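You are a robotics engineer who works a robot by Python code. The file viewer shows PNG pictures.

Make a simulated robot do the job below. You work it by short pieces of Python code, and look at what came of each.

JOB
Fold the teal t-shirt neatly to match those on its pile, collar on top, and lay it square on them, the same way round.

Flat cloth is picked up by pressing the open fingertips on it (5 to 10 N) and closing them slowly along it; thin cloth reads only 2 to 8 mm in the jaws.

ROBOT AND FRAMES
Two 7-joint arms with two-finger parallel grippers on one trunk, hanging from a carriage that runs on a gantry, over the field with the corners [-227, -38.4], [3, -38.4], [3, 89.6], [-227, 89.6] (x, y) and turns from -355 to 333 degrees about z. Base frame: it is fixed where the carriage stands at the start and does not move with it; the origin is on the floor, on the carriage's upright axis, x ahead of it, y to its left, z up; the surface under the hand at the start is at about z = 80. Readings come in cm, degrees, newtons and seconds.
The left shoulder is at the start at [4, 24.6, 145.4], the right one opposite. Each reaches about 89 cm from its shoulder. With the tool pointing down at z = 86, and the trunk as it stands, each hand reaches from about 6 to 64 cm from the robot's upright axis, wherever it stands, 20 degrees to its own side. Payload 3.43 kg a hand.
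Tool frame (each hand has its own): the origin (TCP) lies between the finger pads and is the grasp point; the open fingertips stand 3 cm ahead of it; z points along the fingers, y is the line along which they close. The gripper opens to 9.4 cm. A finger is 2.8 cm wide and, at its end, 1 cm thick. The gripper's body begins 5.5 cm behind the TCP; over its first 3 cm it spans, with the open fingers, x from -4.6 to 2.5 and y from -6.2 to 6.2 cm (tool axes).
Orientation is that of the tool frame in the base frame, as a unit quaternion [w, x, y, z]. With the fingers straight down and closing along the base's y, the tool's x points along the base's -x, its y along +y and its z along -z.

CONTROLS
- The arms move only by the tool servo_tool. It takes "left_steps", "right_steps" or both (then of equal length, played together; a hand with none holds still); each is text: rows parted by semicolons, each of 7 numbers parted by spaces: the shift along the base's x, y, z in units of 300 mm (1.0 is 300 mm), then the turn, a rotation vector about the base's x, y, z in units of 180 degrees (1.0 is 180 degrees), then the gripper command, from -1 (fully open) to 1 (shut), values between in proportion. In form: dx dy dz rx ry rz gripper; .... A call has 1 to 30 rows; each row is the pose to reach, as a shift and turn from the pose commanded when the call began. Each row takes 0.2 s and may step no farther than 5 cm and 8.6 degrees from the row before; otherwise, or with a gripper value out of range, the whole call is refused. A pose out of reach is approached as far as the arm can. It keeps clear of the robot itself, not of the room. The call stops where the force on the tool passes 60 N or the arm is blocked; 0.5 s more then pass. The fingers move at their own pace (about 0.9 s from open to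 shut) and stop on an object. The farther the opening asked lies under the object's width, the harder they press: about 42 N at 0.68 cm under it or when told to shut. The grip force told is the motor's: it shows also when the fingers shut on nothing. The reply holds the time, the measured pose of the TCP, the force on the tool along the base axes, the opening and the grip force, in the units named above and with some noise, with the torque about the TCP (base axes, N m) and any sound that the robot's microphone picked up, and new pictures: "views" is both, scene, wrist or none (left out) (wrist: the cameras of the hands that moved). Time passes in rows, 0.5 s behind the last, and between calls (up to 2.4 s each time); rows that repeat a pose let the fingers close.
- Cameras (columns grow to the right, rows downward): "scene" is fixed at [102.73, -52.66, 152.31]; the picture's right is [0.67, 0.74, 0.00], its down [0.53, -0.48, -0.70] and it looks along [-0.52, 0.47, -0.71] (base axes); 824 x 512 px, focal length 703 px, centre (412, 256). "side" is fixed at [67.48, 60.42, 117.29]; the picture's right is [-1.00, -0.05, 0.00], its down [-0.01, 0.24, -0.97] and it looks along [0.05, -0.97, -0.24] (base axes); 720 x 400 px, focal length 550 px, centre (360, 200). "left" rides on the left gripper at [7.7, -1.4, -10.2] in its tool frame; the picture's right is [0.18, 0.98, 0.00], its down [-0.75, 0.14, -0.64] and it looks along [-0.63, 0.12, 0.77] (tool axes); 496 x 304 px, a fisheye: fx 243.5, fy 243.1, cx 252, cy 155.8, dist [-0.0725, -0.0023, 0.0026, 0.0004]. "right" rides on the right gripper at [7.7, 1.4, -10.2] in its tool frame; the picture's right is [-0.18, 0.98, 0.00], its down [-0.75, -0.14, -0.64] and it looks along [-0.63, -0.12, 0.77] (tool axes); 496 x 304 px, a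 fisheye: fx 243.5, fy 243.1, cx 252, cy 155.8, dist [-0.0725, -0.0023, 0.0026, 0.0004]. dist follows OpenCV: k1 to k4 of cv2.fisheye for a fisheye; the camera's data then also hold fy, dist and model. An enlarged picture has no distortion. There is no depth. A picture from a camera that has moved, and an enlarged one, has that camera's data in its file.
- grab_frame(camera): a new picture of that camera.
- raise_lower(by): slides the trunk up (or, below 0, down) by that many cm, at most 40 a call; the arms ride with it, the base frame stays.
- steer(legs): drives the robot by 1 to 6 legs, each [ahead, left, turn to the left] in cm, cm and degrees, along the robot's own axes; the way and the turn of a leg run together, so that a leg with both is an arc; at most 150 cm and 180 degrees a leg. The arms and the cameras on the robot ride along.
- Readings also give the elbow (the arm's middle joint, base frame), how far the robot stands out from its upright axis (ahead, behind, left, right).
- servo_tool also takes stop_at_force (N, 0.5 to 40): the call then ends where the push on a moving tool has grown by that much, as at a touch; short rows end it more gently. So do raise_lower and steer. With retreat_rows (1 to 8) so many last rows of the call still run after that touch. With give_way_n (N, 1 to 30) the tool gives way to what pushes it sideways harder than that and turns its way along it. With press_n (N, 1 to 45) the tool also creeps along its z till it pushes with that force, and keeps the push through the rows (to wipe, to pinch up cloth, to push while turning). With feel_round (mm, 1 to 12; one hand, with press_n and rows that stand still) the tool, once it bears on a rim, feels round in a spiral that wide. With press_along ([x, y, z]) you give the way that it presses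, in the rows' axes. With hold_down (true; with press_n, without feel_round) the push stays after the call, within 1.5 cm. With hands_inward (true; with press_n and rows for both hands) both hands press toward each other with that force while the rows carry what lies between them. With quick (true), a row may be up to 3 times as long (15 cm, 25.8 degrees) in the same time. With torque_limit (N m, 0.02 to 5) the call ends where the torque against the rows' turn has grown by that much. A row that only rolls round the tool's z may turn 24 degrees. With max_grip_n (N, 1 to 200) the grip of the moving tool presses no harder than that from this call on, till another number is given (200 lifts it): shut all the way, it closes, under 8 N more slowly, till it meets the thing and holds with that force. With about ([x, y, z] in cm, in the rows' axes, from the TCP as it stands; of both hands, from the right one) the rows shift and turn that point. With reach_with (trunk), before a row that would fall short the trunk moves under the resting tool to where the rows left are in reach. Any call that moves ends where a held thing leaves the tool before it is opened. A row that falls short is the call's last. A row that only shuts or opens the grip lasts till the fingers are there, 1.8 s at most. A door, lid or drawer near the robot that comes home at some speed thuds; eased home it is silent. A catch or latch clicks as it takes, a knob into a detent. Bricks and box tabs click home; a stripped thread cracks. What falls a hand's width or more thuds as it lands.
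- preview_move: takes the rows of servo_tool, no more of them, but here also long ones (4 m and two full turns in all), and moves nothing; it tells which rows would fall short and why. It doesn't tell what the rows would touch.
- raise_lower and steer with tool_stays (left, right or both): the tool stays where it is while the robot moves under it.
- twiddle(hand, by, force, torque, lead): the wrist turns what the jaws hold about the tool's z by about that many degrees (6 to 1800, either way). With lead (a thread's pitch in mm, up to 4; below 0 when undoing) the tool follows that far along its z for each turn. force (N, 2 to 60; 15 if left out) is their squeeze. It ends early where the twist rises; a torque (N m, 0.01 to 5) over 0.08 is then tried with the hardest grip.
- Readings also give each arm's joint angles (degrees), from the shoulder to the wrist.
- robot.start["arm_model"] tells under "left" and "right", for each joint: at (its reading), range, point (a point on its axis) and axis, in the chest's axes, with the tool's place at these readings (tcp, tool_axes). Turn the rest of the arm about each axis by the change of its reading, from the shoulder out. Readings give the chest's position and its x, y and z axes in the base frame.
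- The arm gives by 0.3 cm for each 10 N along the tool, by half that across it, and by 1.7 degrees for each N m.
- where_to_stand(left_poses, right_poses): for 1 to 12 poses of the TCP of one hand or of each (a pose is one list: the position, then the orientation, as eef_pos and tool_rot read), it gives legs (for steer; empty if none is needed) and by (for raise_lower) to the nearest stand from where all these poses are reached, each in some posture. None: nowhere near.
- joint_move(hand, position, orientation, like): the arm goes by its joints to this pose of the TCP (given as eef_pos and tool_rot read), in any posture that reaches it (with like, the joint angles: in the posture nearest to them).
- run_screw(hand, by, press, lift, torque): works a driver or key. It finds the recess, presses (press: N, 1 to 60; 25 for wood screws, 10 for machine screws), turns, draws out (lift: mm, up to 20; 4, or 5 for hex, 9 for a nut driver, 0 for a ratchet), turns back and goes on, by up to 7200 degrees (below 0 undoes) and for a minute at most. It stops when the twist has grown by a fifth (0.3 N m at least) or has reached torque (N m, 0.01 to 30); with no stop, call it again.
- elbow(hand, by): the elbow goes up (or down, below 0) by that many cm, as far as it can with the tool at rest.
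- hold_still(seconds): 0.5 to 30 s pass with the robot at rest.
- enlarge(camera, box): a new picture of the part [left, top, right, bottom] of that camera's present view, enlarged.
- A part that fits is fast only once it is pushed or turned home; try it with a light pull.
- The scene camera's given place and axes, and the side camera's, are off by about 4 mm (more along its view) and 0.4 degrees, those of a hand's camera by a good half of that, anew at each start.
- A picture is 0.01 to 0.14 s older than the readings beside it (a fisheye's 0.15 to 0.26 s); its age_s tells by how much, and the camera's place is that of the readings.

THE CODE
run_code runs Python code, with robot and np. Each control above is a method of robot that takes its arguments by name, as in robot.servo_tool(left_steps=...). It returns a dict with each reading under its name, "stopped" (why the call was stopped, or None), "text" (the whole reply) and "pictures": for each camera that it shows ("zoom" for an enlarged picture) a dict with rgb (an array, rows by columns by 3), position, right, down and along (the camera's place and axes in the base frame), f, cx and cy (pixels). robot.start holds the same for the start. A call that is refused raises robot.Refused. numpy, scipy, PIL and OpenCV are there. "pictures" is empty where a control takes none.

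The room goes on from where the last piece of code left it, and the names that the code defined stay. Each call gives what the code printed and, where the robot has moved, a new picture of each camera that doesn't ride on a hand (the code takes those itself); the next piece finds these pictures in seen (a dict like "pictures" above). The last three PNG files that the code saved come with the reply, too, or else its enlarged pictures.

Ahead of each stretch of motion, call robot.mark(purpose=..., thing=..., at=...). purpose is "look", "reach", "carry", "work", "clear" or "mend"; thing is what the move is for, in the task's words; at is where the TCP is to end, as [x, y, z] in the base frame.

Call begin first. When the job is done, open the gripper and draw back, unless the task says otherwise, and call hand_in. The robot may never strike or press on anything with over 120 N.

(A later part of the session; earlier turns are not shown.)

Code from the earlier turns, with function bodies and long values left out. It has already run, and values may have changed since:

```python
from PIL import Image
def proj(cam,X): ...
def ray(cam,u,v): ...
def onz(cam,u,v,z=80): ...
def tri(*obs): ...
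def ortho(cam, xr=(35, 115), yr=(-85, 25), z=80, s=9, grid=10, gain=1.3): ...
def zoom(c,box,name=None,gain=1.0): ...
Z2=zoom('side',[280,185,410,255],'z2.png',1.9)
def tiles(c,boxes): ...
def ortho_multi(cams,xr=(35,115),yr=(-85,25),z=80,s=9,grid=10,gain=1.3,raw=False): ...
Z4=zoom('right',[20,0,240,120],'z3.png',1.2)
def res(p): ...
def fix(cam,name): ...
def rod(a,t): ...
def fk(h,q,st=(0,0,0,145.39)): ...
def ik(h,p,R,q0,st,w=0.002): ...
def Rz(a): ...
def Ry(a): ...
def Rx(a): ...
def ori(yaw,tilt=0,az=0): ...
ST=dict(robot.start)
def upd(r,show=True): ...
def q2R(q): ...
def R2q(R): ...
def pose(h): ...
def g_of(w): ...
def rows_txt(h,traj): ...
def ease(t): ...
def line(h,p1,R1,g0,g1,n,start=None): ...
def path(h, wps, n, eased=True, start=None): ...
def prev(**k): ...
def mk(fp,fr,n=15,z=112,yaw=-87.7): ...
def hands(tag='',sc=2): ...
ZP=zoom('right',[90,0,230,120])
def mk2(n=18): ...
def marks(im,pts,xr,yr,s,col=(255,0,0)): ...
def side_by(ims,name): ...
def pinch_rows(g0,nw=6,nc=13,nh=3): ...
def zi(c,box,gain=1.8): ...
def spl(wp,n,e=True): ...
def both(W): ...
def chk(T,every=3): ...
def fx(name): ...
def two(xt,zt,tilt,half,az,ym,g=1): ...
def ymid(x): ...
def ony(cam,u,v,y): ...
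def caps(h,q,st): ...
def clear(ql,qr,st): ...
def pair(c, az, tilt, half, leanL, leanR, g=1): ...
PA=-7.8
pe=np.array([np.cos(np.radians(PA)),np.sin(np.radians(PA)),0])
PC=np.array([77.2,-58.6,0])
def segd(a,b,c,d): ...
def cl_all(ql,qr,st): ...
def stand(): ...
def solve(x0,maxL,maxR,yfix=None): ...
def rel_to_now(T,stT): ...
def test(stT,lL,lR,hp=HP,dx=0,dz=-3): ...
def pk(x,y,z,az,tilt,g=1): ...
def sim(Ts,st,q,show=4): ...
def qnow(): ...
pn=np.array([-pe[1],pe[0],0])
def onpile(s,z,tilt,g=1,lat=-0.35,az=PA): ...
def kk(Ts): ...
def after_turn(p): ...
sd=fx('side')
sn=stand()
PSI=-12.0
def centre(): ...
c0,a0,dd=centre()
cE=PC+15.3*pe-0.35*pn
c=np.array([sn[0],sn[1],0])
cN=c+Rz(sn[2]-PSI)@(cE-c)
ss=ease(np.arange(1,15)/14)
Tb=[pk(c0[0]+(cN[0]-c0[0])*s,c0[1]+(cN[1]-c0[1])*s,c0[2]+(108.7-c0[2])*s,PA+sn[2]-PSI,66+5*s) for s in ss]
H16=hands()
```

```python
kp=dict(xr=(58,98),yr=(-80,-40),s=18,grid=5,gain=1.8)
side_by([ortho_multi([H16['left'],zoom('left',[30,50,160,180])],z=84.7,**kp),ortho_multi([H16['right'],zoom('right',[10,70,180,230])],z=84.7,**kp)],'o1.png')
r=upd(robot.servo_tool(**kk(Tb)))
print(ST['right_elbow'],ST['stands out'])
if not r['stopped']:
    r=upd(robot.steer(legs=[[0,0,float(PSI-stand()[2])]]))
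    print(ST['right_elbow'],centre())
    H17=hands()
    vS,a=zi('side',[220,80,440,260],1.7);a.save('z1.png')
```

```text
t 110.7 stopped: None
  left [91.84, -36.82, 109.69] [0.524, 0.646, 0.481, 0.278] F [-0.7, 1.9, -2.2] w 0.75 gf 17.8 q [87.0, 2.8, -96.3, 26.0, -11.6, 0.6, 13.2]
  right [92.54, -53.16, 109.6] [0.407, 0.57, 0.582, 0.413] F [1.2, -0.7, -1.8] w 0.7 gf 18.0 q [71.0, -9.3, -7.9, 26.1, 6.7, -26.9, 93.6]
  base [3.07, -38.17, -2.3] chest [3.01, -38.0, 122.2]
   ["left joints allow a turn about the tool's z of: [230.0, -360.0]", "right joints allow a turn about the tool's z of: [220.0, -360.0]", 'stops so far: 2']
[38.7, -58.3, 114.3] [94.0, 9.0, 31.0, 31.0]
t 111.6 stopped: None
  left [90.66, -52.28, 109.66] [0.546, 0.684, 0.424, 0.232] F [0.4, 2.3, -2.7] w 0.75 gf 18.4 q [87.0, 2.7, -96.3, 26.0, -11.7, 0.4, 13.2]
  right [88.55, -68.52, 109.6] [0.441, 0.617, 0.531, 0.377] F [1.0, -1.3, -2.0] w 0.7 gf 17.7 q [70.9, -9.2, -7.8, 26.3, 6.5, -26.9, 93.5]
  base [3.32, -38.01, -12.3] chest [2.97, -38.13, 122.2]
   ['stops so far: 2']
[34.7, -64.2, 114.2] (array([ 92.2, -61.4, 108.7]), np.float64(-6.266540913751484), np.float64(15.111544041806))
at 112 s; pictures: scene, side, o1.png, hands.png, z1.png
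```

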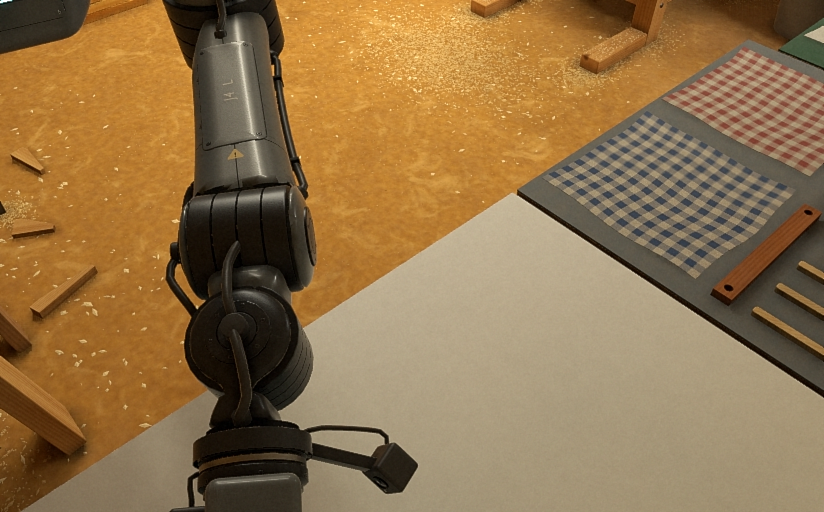

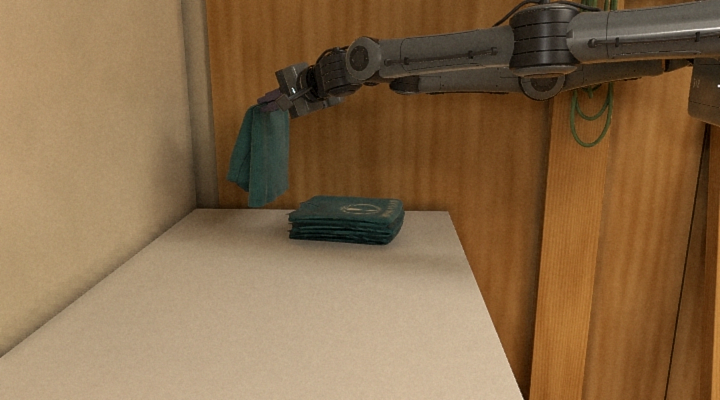

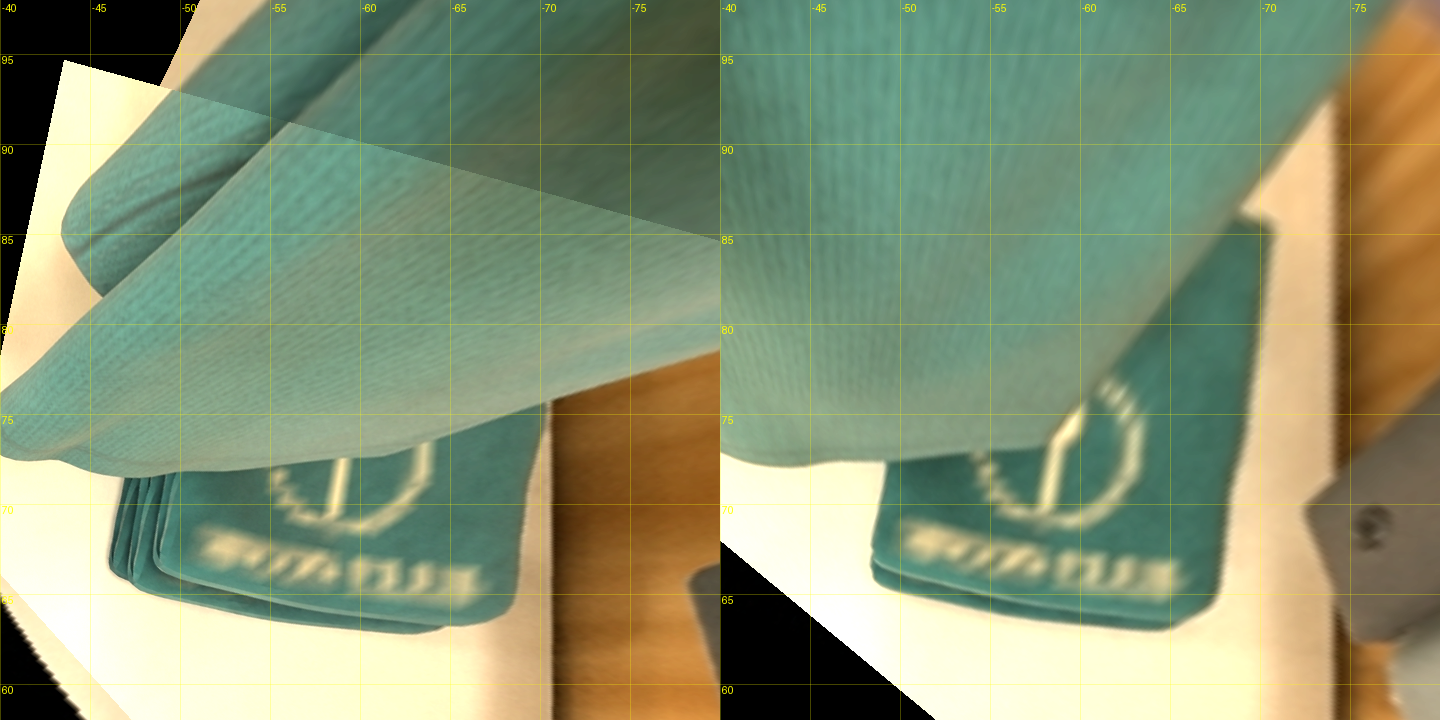

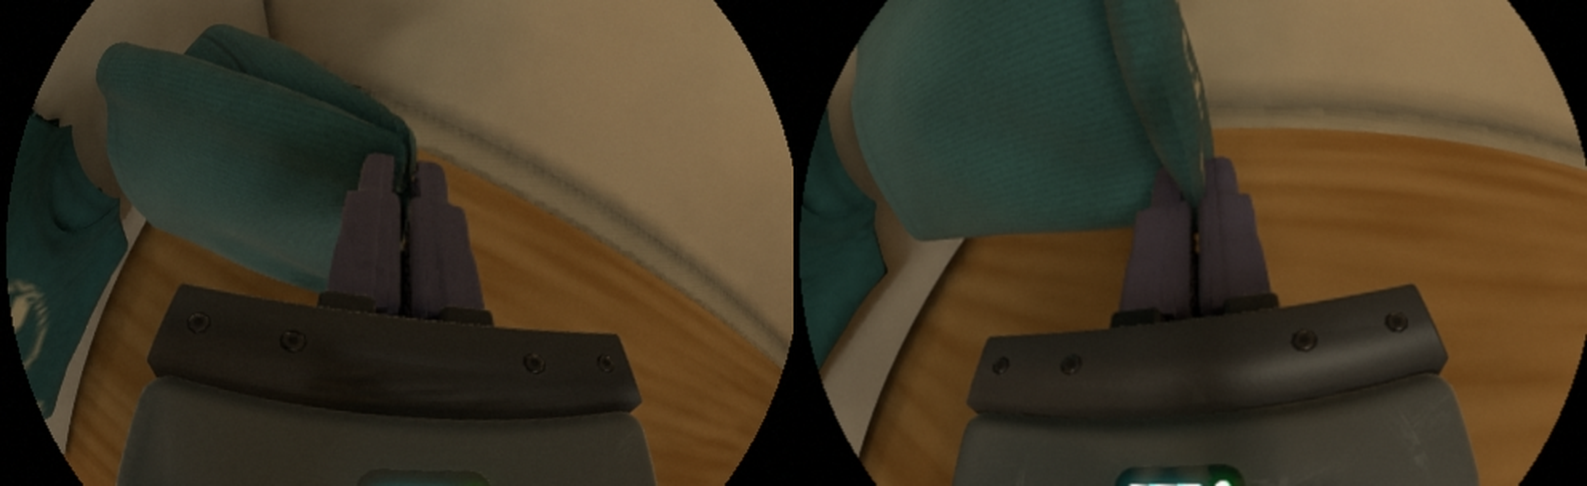

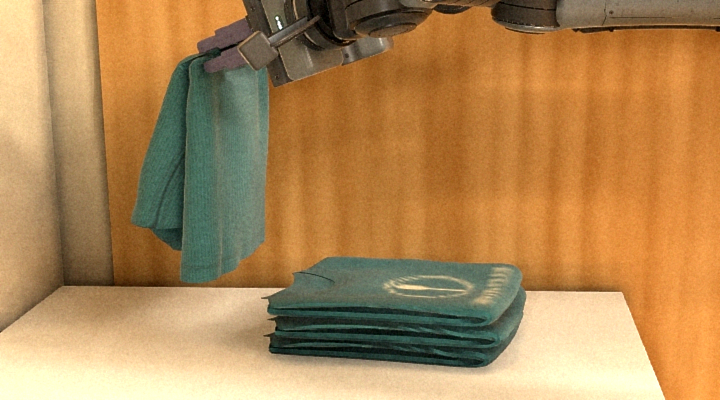

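```python
PC=np.array([76.7,-58.9,0])
def sl(p): 
    d=np.array(p)-PC;return np.round([d@pe,d@pn,p[2]],1)
vs=fix(vS,'side');z2=fix(Z2,'side')
for nm,uv,y in[('hemA front',(182,280),-51.5),('hemA back',(220,278),-51.5),('hemB',(264,243),-70),('shoulderA',(133,223),-53),('collar?',(178,249),-64),('tipL',(203,55),-54)]: print(nm,sl(ony(vs,*uv,y)))
for nm,uv,y in[('top near edge far',(70,182),-51),('top near edge mid',(300,183),-49.8),('top near edge fold',(580,203),-48.6),('fold end',(606,220),-48.3),('bottom',(300,321),-49.5),('far edge',(200,66),-70),('far edge fold',(650,84),-67.3),('far fold end',(680,115),-67.0)]: print(nm,sl(ony(z2,*uv,y)))
print(tri((H16['right'],1047/1.6-496+0,229/1.6),(z2,200,66)))
print('spoon end',tri((ZP,*proj(ZP,[70.3,-57.3,84.7])),(H16['right'],*proj(H16['right'],[69.5,-57.9,84.7])),(H16['left'],*proj(H16['left'],[69.3,-58.3,84.7])),(z2,530,150)))
print('hemA',tri((H17['left'],112/1.6,45/1.6),(vs,195,282)))
print('hemB',tri((H17['right'],918/1.6-496,240/1.6),(vs,264,243)))
print(sl(centre()[0]))
```

```text
hemA front [19.  10.1 87.6]
hemA back [15.3  9.6 87.8]
hemB [17.  -8.9 87. ]
shoulderA [24.   9.2 92.8]
collar? [24.1 -1.8 87.6]
tipL [ 16.8   7.3 108.7]
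top near edge far [ 9.8  9.3 85.4]
top near edge mid [ 0.8  9.3 85.8]
top near edge fold [-9.9  9.  85.5]
fold end [-10.9   9.2  85. ]
bottom [ 0.8  9.6 80.5]
far edge [ 9.9 -9.9 85.4]
far edge fold [-10.2  -9.9  85.4]
far fold end [-11.5  -9.8  84.2]
(array([ 84. , -68.6,  85.1]), [array([ 5.4, -2.5]), array([20.8, 14.5])])
spoon end (array([ 69.7, -57.5,  85.2]), [array([-6.8, -9.1]), array([ 0.9, -3. ]), array([ 1.5, -3.2]), array([12.6, -1.7])])
hemA (array([ 95.2, -53.3,  86.8]), [array([ 5. , -5.7]), array([8.2, 1.6])])
hemB (array([ 90.4, -70.5,  86.5]), [array([  8.5, -13.1]), array([17.9,  3.4])])
[ 15.7  -0.4 108.7]
at 112 s; pictures: none, as the robot has not moved
```

```python
Wl=spl([[15.7,108.7,71],[12,106.2,70],[8,103.1,68.5],[1.5,97.1,66.5]],16)
Tl_=[onpile(*w) for w in Wl]
q=sim(Tl_,stand(),qnow(),4);t=prev(**kk(Tl_));print(t)
if 'every row' in t:
    robot.mark(purpose='carry',thing='lay the folded teal t-shirt on its pile',at=[63.5,-65,88.6])
    r=upd(robot.servo_tool(**kk(Tl_)))
    print(ST['right_elbow'])
    H18=hands()
    vS,a=zi('side',[260,130,420,255],1.7);a.save('z1.png')
```

```text
4 [ 86.2  12.  -96.2  45.3 -10.9  -9.3  14.4] [ 59.2  -8.2  -8.9  45.5   7.5 -35.1  91.5] [np.float64(0.0), np.float64(0.0)] (5.6, 'body', 'cam') elbR [ 32.4 -64.3 107.7]
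8 [ 84.2  19.3 -96.9  61.5  -9.7 -18.2  15.7] [ 47.6  -7.1 -10.6  62.    9.2 -41.6  89.8] [np.float64(0.0), np.float64(0.0)] (5.6, 'body', 'cam') elbR [ 28.9 -64.1 101.9]
12 [ 81.6  23.9 -98.5  72.2  -7.2 -24.5  15.9] [ 38.2  -5.9 -12.2  73.   10.6 -44.5  88.7] [np.float64(0.0), np.float64(0.0)] (5.6, 'body', 'cam') elbR [ 25.2 -63.9  97.7]
16 [ 79.7  25.9 -99.9  77.2  -4.8 -27.9  15.4] [ 32.8  -5.2 -13.1  78.3  11.4 -45.   88.3] [np.float64(0.0), np.float64(0.0)] (5.6, 'body', 'cam') elbR [ 22.8 -63.8  95.5]
every row is in reach
t 118.2 stopped: None
  left [76.7, -50.19, 98.34] [0.525, 0.697, 0.441, 0.209] F [0.0, 2.2, -0.8] w 0.75 gf 18.4 q [79.2, 26.0, -98.8, 77.4, -5.2, -28.1, 14.5]
  right [74.62, -66.46, 98.19] [0.417, 0.632, 0.548, 0.356] F [-0.1, 0.2, -0.6] w 0.7 gf 17.8 q [32.6, -5.6, -12.6, 78.5, 11.5, -45.0, 87.3]
  base [3.32, -38.01, -12.3] chest [3.02, -38.01, 122.16]
   ["left joints allow a turn about the tool's z of: [230.0, -260.0]", "right joints allow a turn about the tool's z of: [30.0, -360.0]", 'stops so far: 2']
[22.8, -63.4, 95.5]
at 119 s; pictures: scene, side, hands.png, z1.png
```

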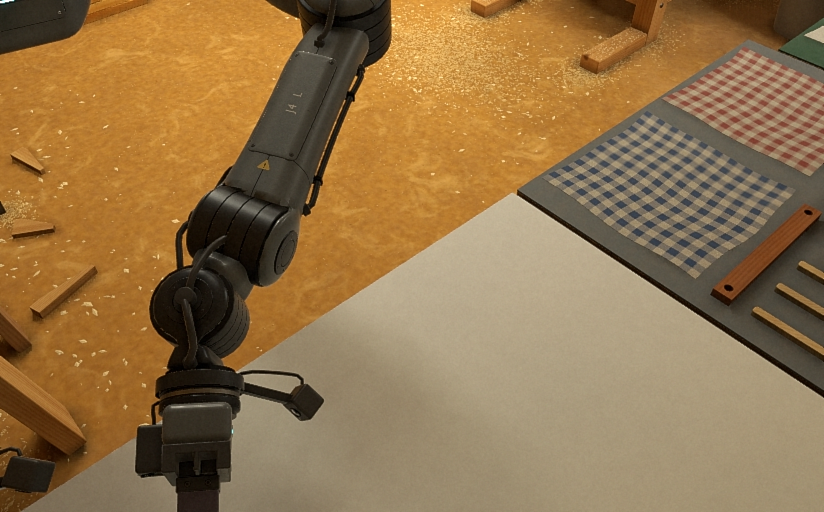

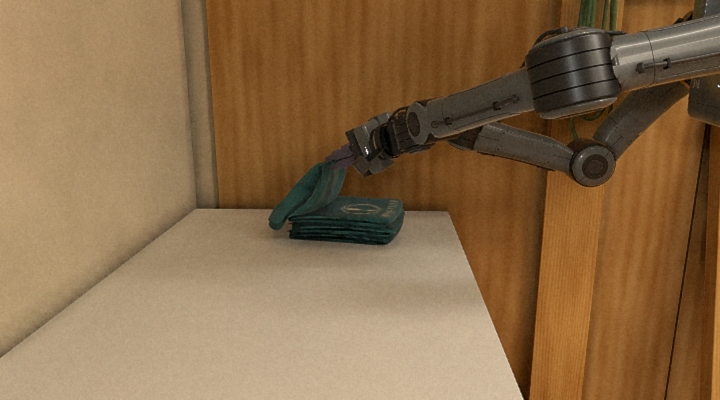

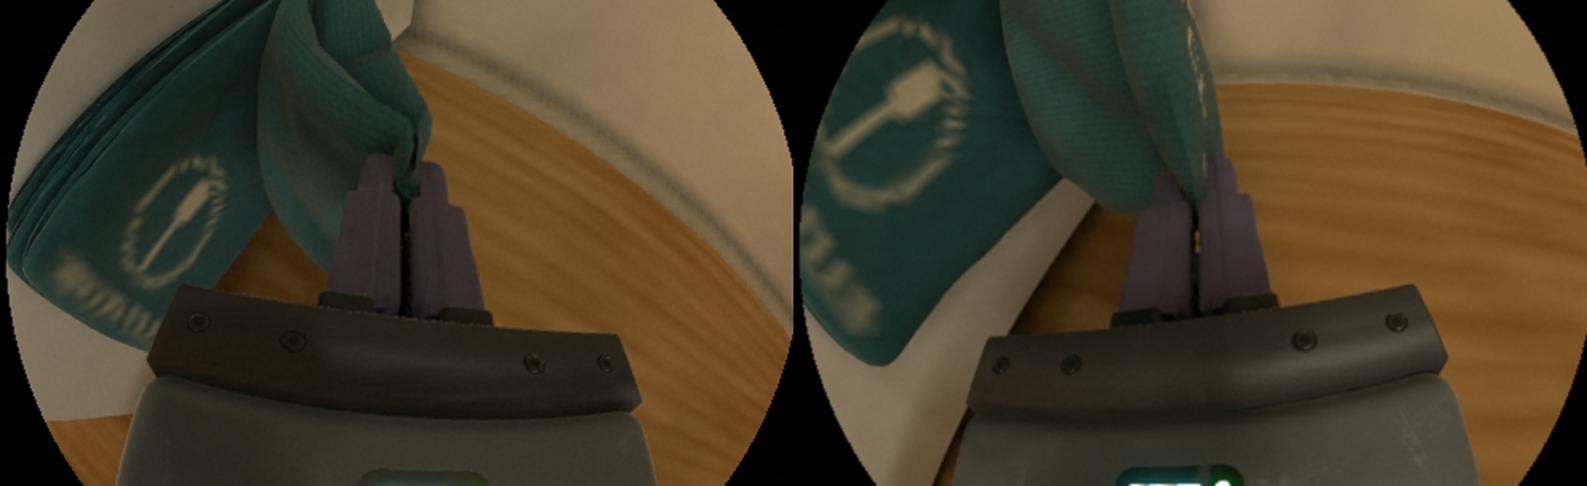

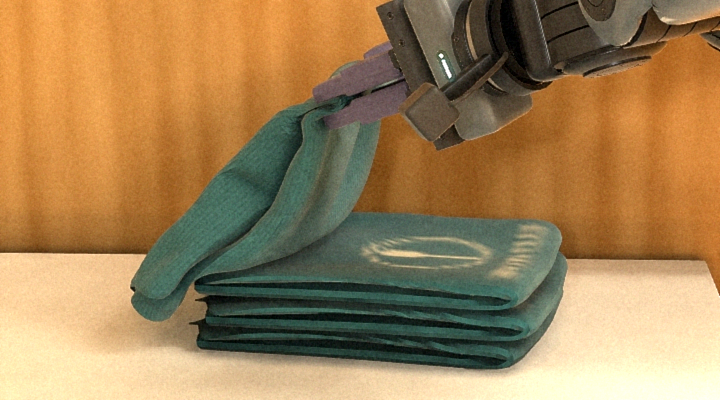

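```python
Wl=spl([[1.5,97.1,66.5],[-3.5,93.0,66],[-7.2,89.8,66],[-9.4,87.7,66]],14)
Tl_=[onpile(*w) for w in Wl]
q=sim(Tl_,stand(),qnow(),7);t=prev(**kk(Tl_));print(t)
if 'every row' in t:
    r=upd(robot.servo_tool(**kk(Tl_)))
    print(ST['right_elbow'])
    H19=hands()
    vS,a=zi('side',[270,160,440,255],1.7);a.save('z1.png')
    vL,a=zi('left',[40,0,320,280],2.2);vR,b=zi('right',[40,0,320,280],2.2);side_by([a,b],'z2.png')
```

```text
7 [  75.3   29.1 -102.8   86.6    2.5  -34.8   11.6] [ 21.4  -3.9 -14.2  88.5  13.  -44.1  86.7] [np.float64(0.0), np.float64(0.0)] (5.6, 'body', 'cam') elbR [ 17.1 -63.2  91.9]
14 [  71.1   30.2 -108.6   92.2   13.9  -39.8    6. ] [ 11.   -2.1 -15.7  95.1  13.9 -40.   86.6] [np.float64(0.0), np.float64(0.0)] (5.6, 'body', 'cam') elbR [ 11.3 -62.9  89.5]
every row is in reach
t 124.4 stopped: None
  left [65.9, -48.77, 88.92] [0.523, 0.697, 0.445, 0.205] F [1.3, 1.6, -0.7] w 0.75 gf 17.7 q [71.3, 30.2, -109.0, 92.2, 14.0, -39.8, 6.5]
  right [63.93, -64.97, 88.8] [0.413, 0.636, 0.546, 0.355] F [0.8, -0.3, -0.9] w 0.7 gf 17.4 q [11.0, -2.5, -15.6, 94.7, 14.1, -39.7, 86.4]
  base [3.32, -38.01, -12.3] chest [3.02, -38.01, 122.21]
   ["left joints allow a turn about the tool's z of: [210.0, -250.0]", "right joints allow a turn about the tool's z of: [20.0, -360.0]", 'stops so far: 2']
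[11.4, -62.6, 89.6]
at 125 s; pictures: scene, side, hands.png, z1.png, z2.png
```

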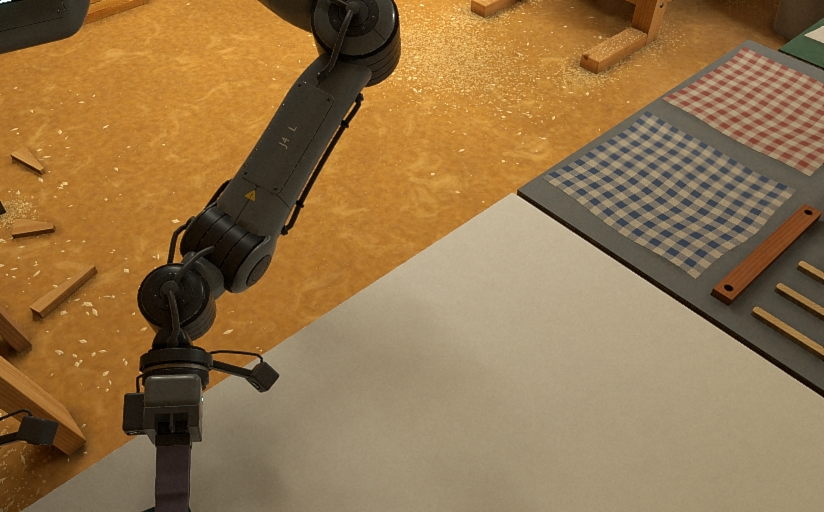

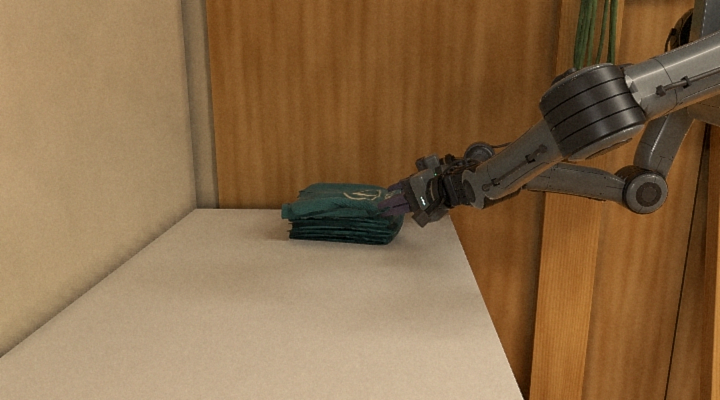

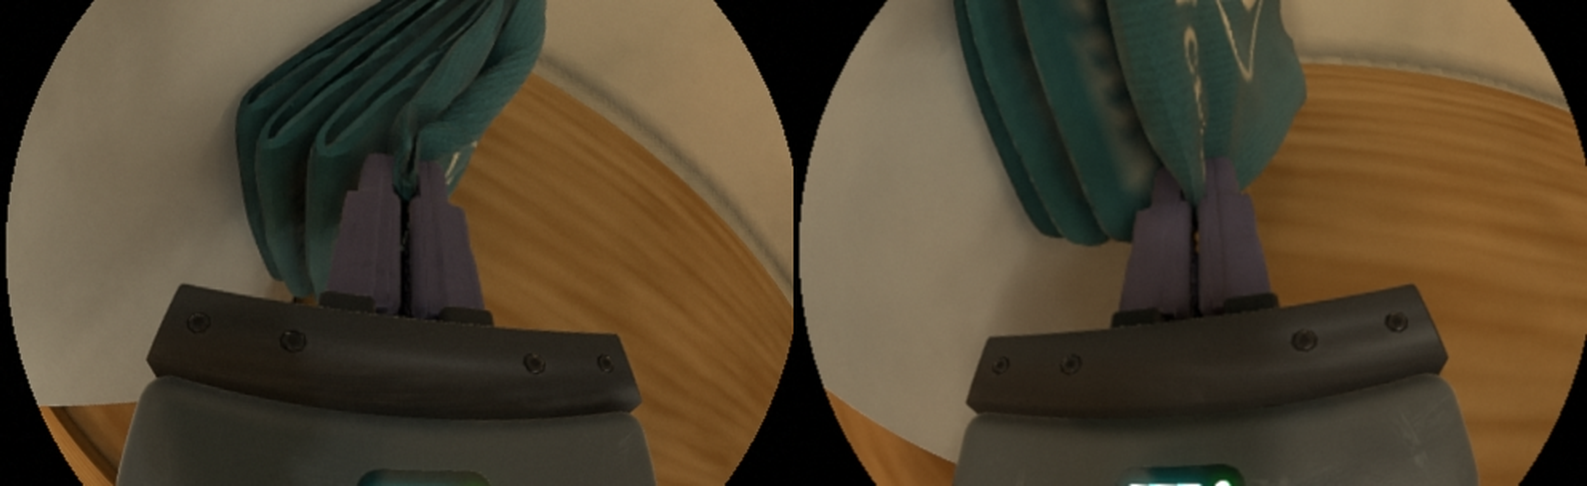

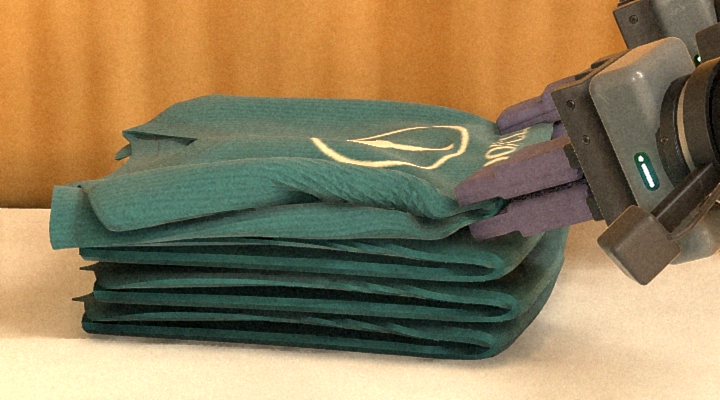

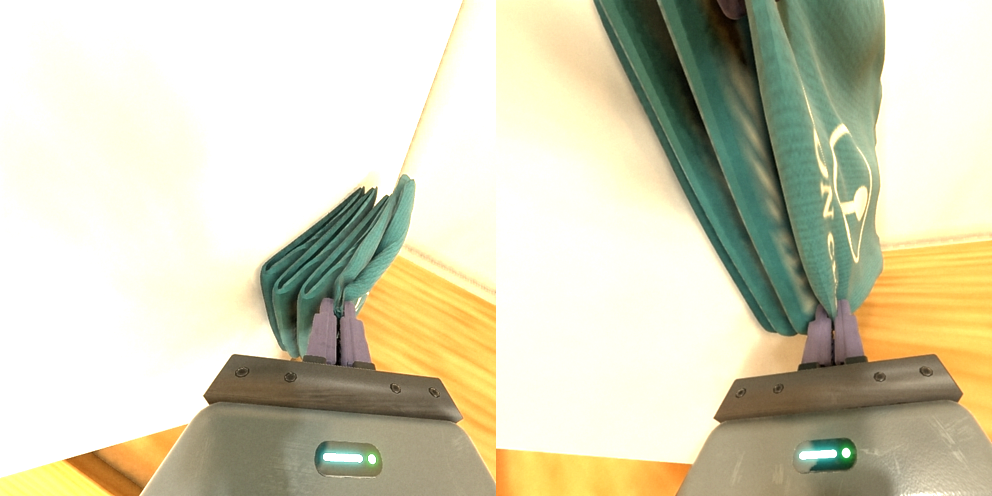

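```python
vS,a=zi('side',[275,175,385,240],1.9);a.save('z1.png')
vL,a=zi('left',[190,0,350,130],2.2);vR,b=zi('right',[170,0,330,150],2.2)
side_by([a.resize((800,800),Image.LANCZOS),b.resize((800,800),Image.LANCZOS)],'z2.png')
kp=dict(xr=(58,98),yr=(-80,-40),s=18,grid=5,gain=1.8)
vs=fix(vS,'side')
side_by([ortho_multi([fx('side'),vs],z=87.5,**kp)],'o1.png')
```

```text
at 125 s; pictures: z1.png, z2.png, o1.png
```

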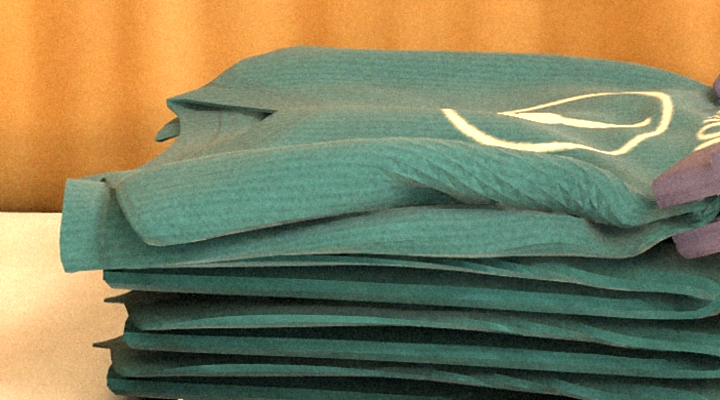

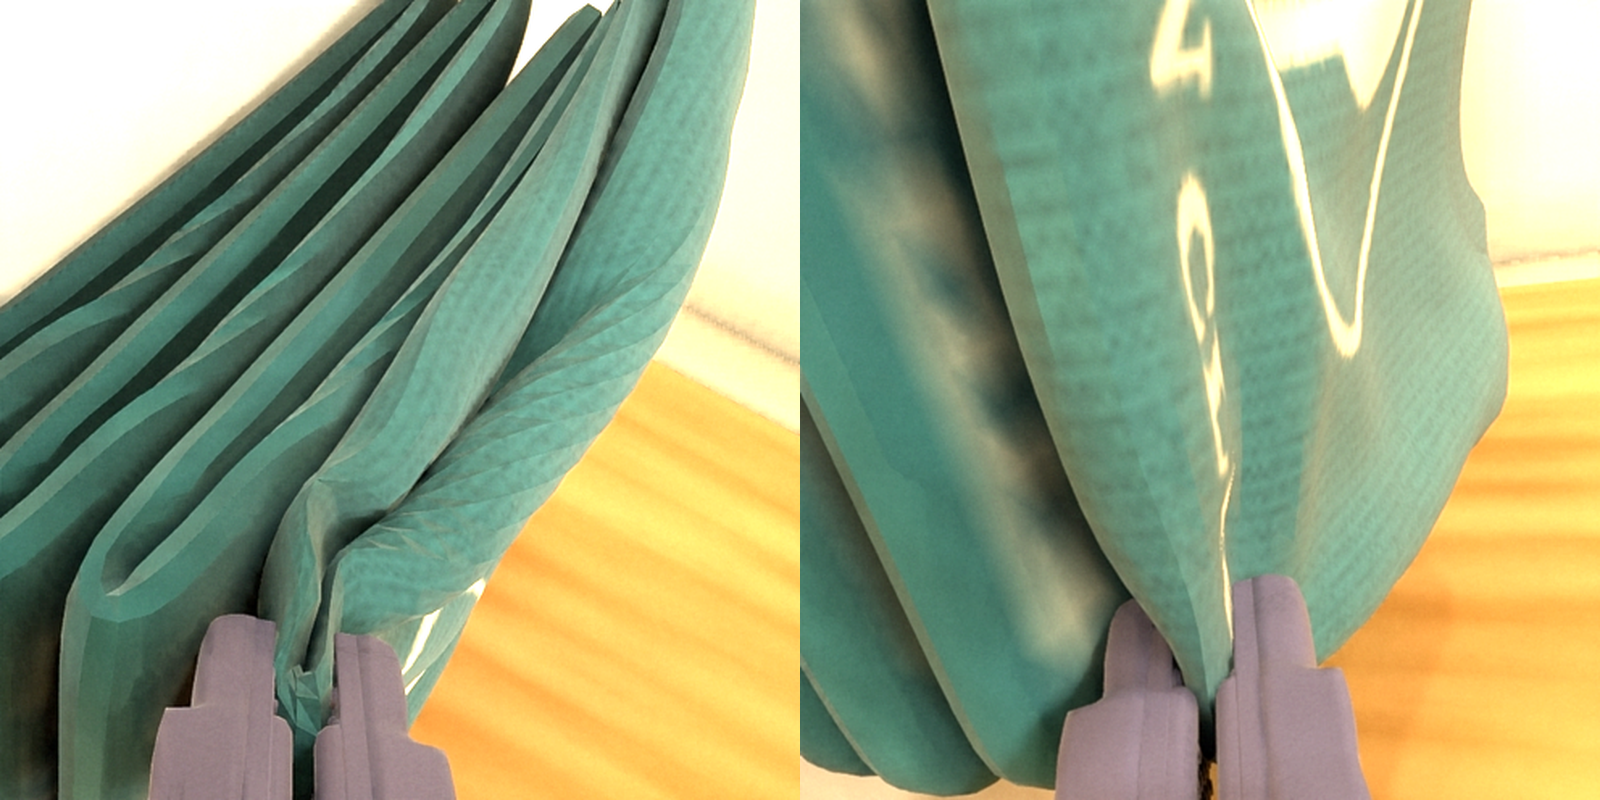

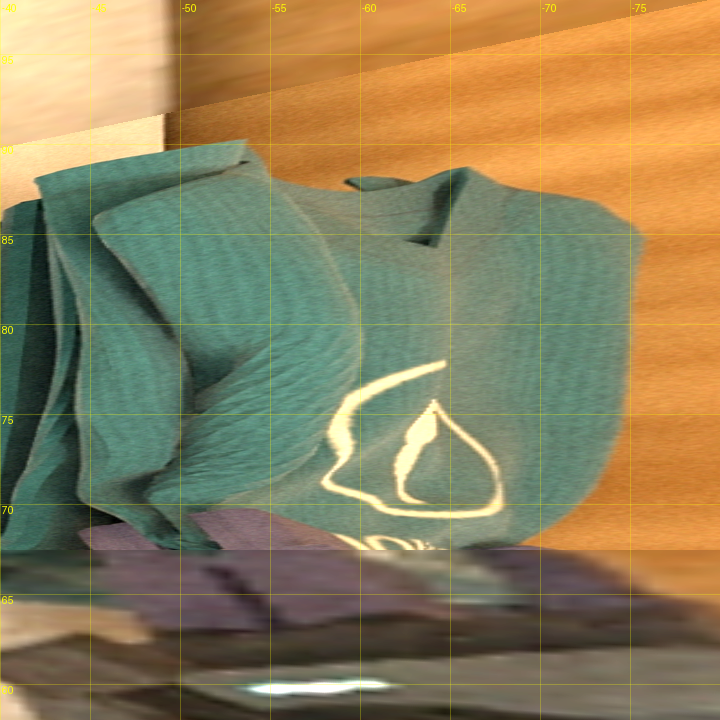

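```python
Tl_=[onpile(s,z,66) for s,z in[(-9.55,87.65),(-9.8,87.55),(-10.05,87.45),(-10.15,87.4)]]
r=upd(robot.servo_tool(**kk(Tl_)),False);print(r['stopped'],r['left_force'],r['right_force'])
gw=g_of(2.8)
seq=[(-10.15,87.45,66,0.72),(-10.0,87.8,66,0.55),(-9.85,88.2,66,gw),(-9.8,88.35,66,gw),(-9.8,88.35,66,gw),(-10.0,88.35,66,gw),(-10.6,88.35,66,gw),(-11.5,88.3,66,gw),(-12.6,88.3,66,gw),(-13.8,88.3,66,gw),(-15.0,88.5,65,gw),(-16.0,89.3,63,gw),(-16.6,91,59,gw),(-16.6,93.2,55,gw),(-16.2,95.4,51,gw),(-15.6,97,48,gw),(-15.2,97.8,46,gw)]
Tl_=[onpile(s,z,t_,g) for s,z,t_,g in seq]
q=sim(Tl_,stand(),qnow(),4);t=prev(**kk(Tl_));print(t)
```

```text
None [1.7, 3.1, 0.5] [0.4, -0.5, -1.1]
4 [  71.7   30.7 -108.7   93.8   13.5  -40.7    6.2] [ 10.6  -1.6 -16.2  96.6  14.4 -41.1  86.7] [np.float64(0.0), np.float64(0.0)] (5.6, 'body', 'cam') elbR [ 11.1 -63.1  89.5]
8 [  71.5   31.6 -109.8   96.9   15.7  -42.9    4.7] [  7.9  -1.  -16.8 100.   15.3 -41.7  86.1] [np.float64(0.0), np.float64(0.0)] (5.6, 'body', 'cam') elbR [  9.5 -63.1  89.1]
12 [  71.7   34.7 -109.   106.5   13.1  -48.8    5.5] [  2.8   0.2 -18.7 109.7  19.5 -48.6  82.7] [np.float64(0.0), np.float64(0.0)] (5.6, 'body', 'cam') elbR [  6.4 -63.   88.5]
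16 [ 78.9  35.7 -88.  109.  -39.5 -40.6  42.8] [ 21.5   6.7 -26.8 112.   33.3 -83.1  80.8] [np.float64(0.0), np.float64(0.0)] (5.6, 'body', 'cam') elbR [ 15.8 -68.6  91.8]
17 [ 80.2  35.  -86.6 107.6 -43.6 -37.8  45.7] [ 24.1   6.7 -26.9 110.7  33.2 -86.7  81.1] [np.float64(0.0), np.float64(0.0)] (5.6, 'body', 'cam') elbR [ 17.2 -68.9  92.5]
every row is in reach
at 126 s; pictures: scene, side
```

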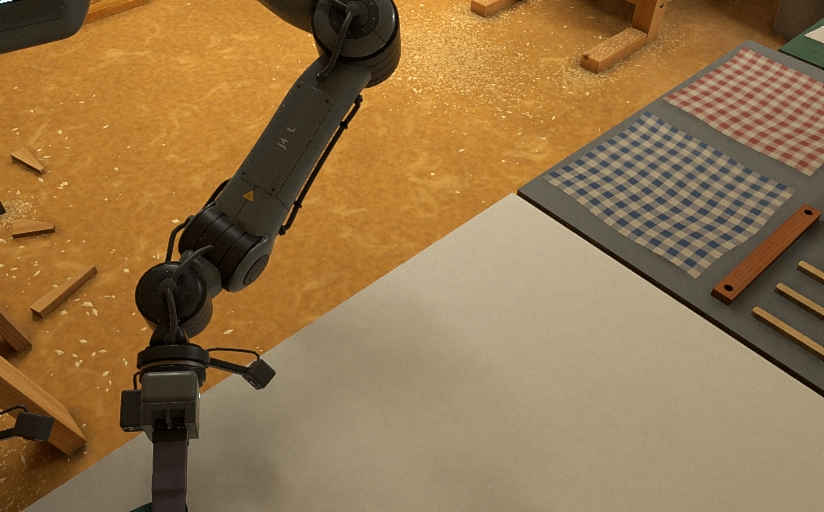

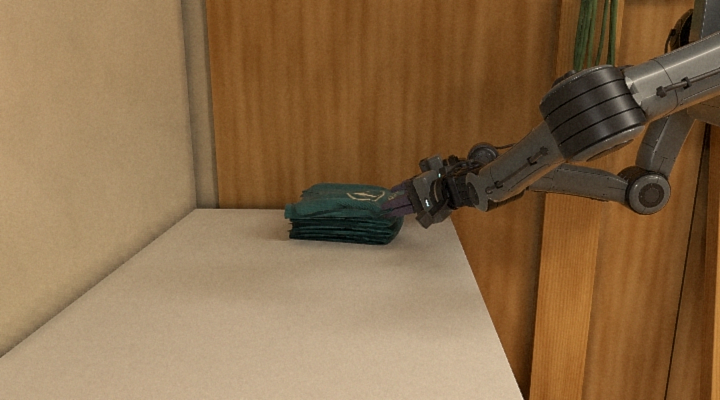

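```python
seq=seq[:11]+[(-15.9,89.0,66,gw),(-16.4,90.2,66,gw),(-16.6,91.6,66,gw),(-16.6,92.6,66,gw)]
seq[10]=(-15.0,88.5,66,gw)
Tl_=[onpile(s,z,t_,g) for s,z,t_,g in seq]
q=sim(Tl_,stand(),qnow(),5);t=prev(**kk(Tl_));print(t)
if 'every row' in t:
    robot.mark(purpose='clear',thing='teal t-shirt on its pile',at=[56.8,-64,93.7])
    r=upd(robot.servo_tool(**kk(Tl_)));print(ST['right_elbow'])
    H20=hands()
    vS,a=zi('side',[275,170,425,255],1.8);a.save('z1.png')
    vL,a=zi('left',[100,0,320,200],2.0);vR,b=zi('right',[100,0,320,200],2.0)
    side_by([a.resize((750,750),Image.LANCZOS),b.resize((750,750),Image.LANCZOS)],'z2.png')
```

```text
5 [  71.7   30.7 -108.7   93.8   13.5  -40.7    6.2] [ 10.6  -1.6 -16.2  96.6  14.4 -41.1  86.7] [np.float64(0.0), np.float64(0.0)] (5.6, 'body', 'cam') elbR [ 11.1 -63.1  89.5]
10 [  71.2   32.5 -111.4  101.    19.   -45.7    2.2] [  4.4  -0.3 -17.6 104.4  16.5 -42.3  85.2] [np.float64(0.0), np.float64(0.0)] (5.6, 'body', 'cam') elbR [  7.4 -63.   88.7]
15 [  73.9   36.  -109.3  110.7   15.9  -51.7    2.2] [  2.5   0.4 -19.5 114.   21.5 -49.3  80.9] [np.float64(0.0), np.float64(0.0)] (5.6, 'body', 'cam') elbR [  6.2 -63.1  88.5]
every row is in reach
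t 129.2 stopped: None
  left [58.71, -47.71, 93.7] [0.524, 0.7, 0.44, 0.205] F [0.0, 2.7, -3.5] w 2.85 gf 0.0 q [73.8, 36.2, -109.5, 110.7, 16.2, -51.3, 1.6]
  right [56.64, -64.07, 93.66] [0.415, 0.635, 0.549, 0.351] F [0.3, 0.0, -1.7] w 2.8 gf 0.1 q [2.6, 0.6, -20.0, 113.9, 22.4, -49.4, 80.3]
  base [3.32, -38.01, -12.3] chest [3.02, -38.0, 122.22]
   ["left joints allow a turn about the tool's z of: [210.0, -260.0]", "right joints allow a turn about the tool's z of: [20.0, -360.0]", 'stops so far: 2']
[6.2, -63.1, 88.5]
at 129 s; pictures: scene, side, hands.png, z1.png, z2.png
```

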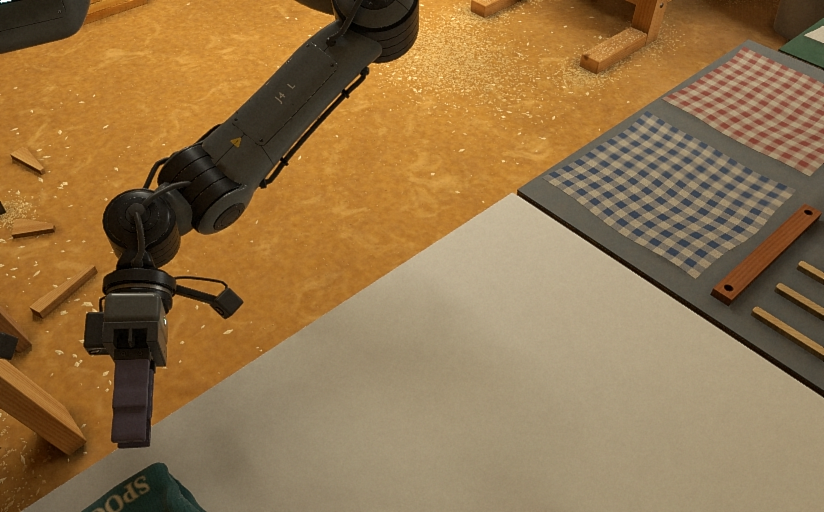

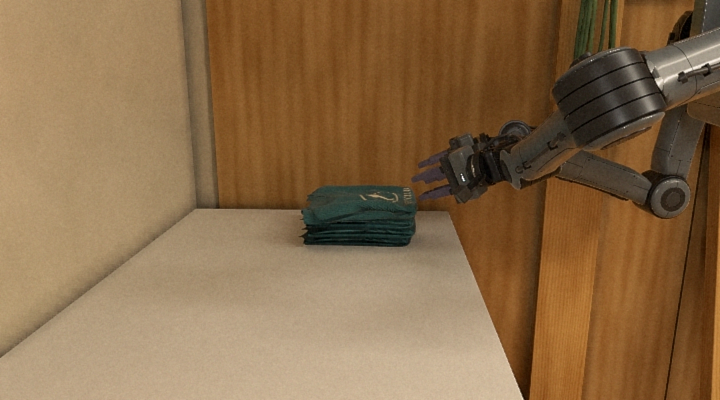

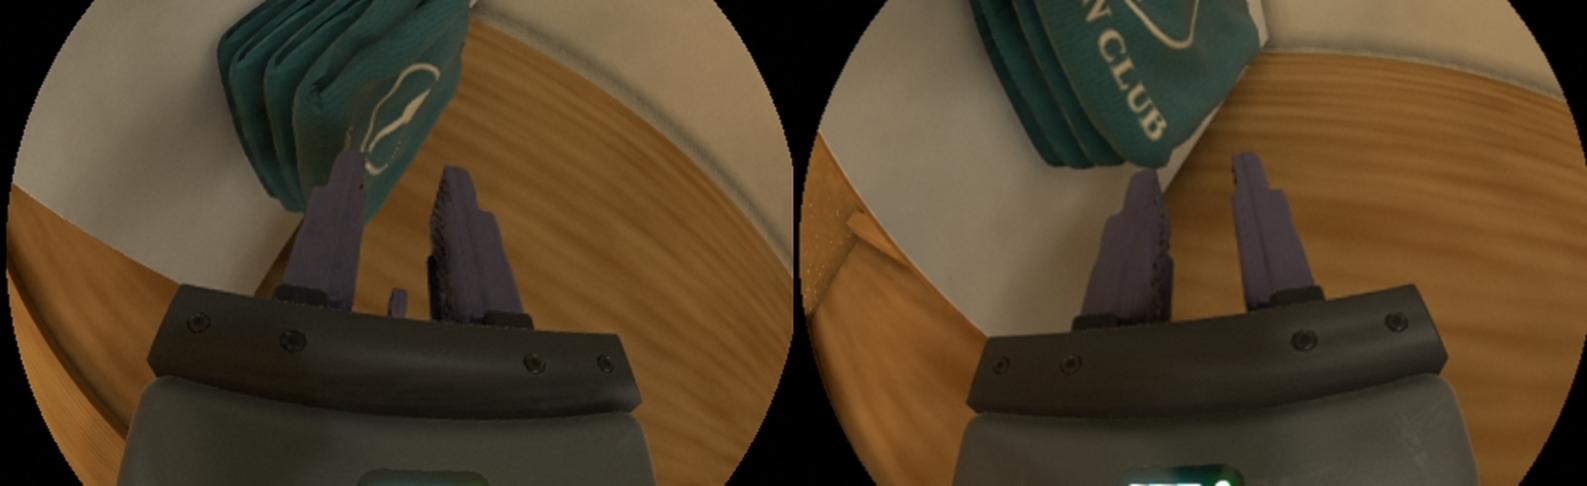

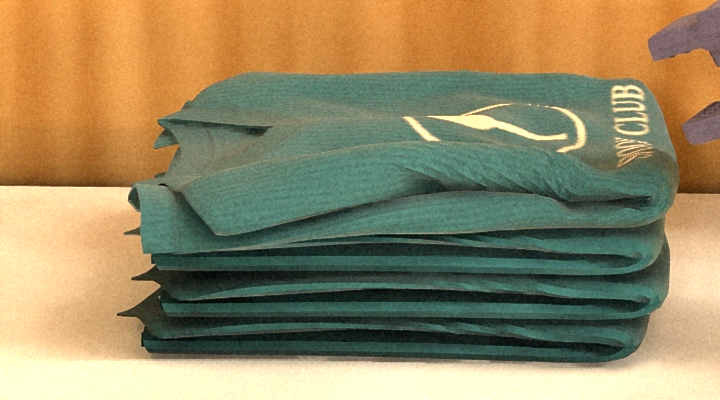

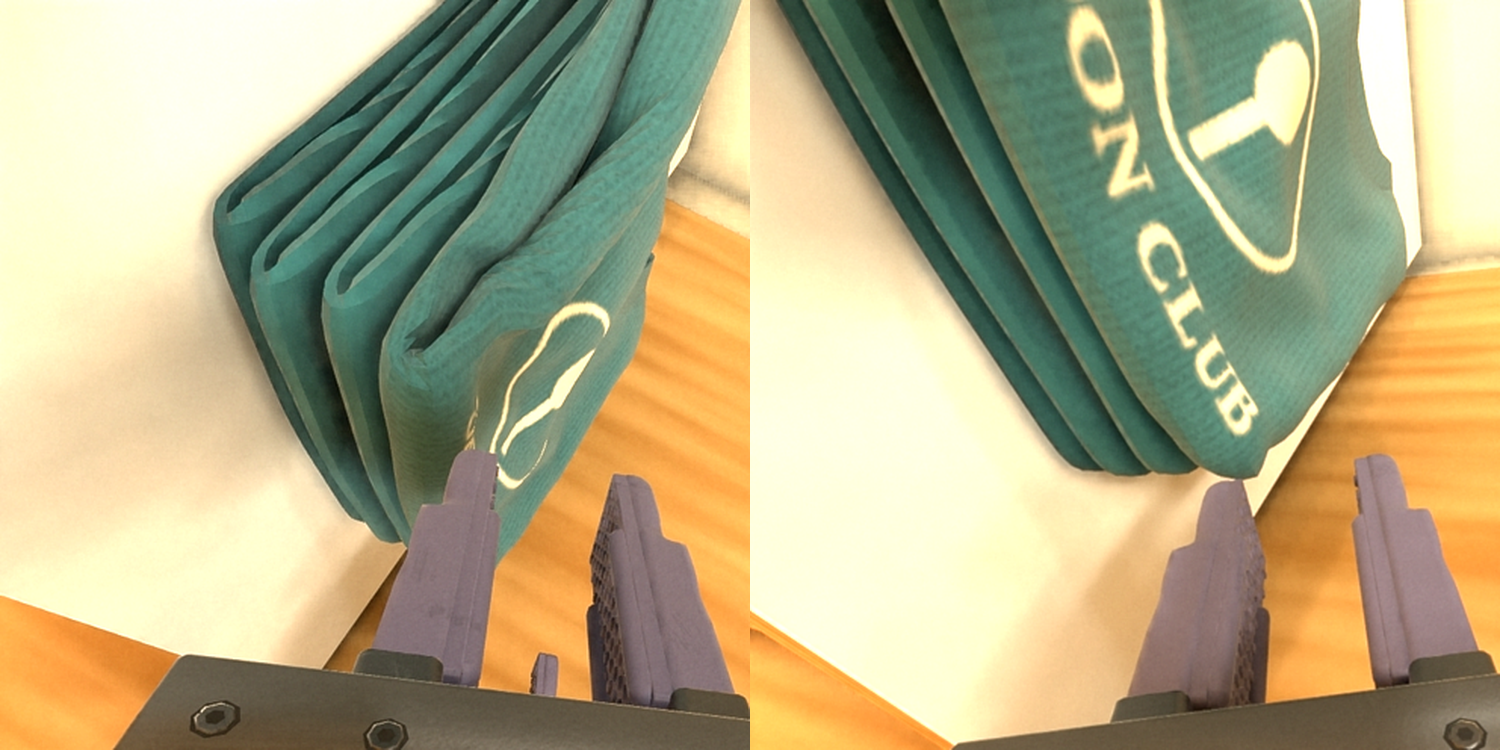

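```python
vS2,a=zi('side',[293,180,423,250],1.9);a.save('z1.png')
v2=fix(vS2,'side')
# bottom shirt's corners before (Z2) and now
print('before',onz(z2,54,306,80.0),onz(z2,575,340,80.0))
vs=fix(vS,'side')
print('now',onz(vs,147,353,80.0),onz(vs,612,362,80.0))
kp=dict(xr=(52,94),yr=(-80,-38),s=17,grid=5,gain=1.6)
side_by([ortho_multi([H19['left']],z=80.5,**kp),ortho_multi([H20['left'],vL],z=80.5,**kp)],'o1.png')
side_by([ortho_multi([H19['right']],z=80.5,**kp),ortho_multi([H20['right'],vR],z=80.5,**kp)],'o2.png')
```

```text
before [ 88.7 -52.3  80. ] [ 68.3 -49.1  80. ]
now [ 84.9 -48.6  80. ] [ 64.2 -48.2  80. ]
at 129 s; pictures: z1.png, o1.png, o2.png
```

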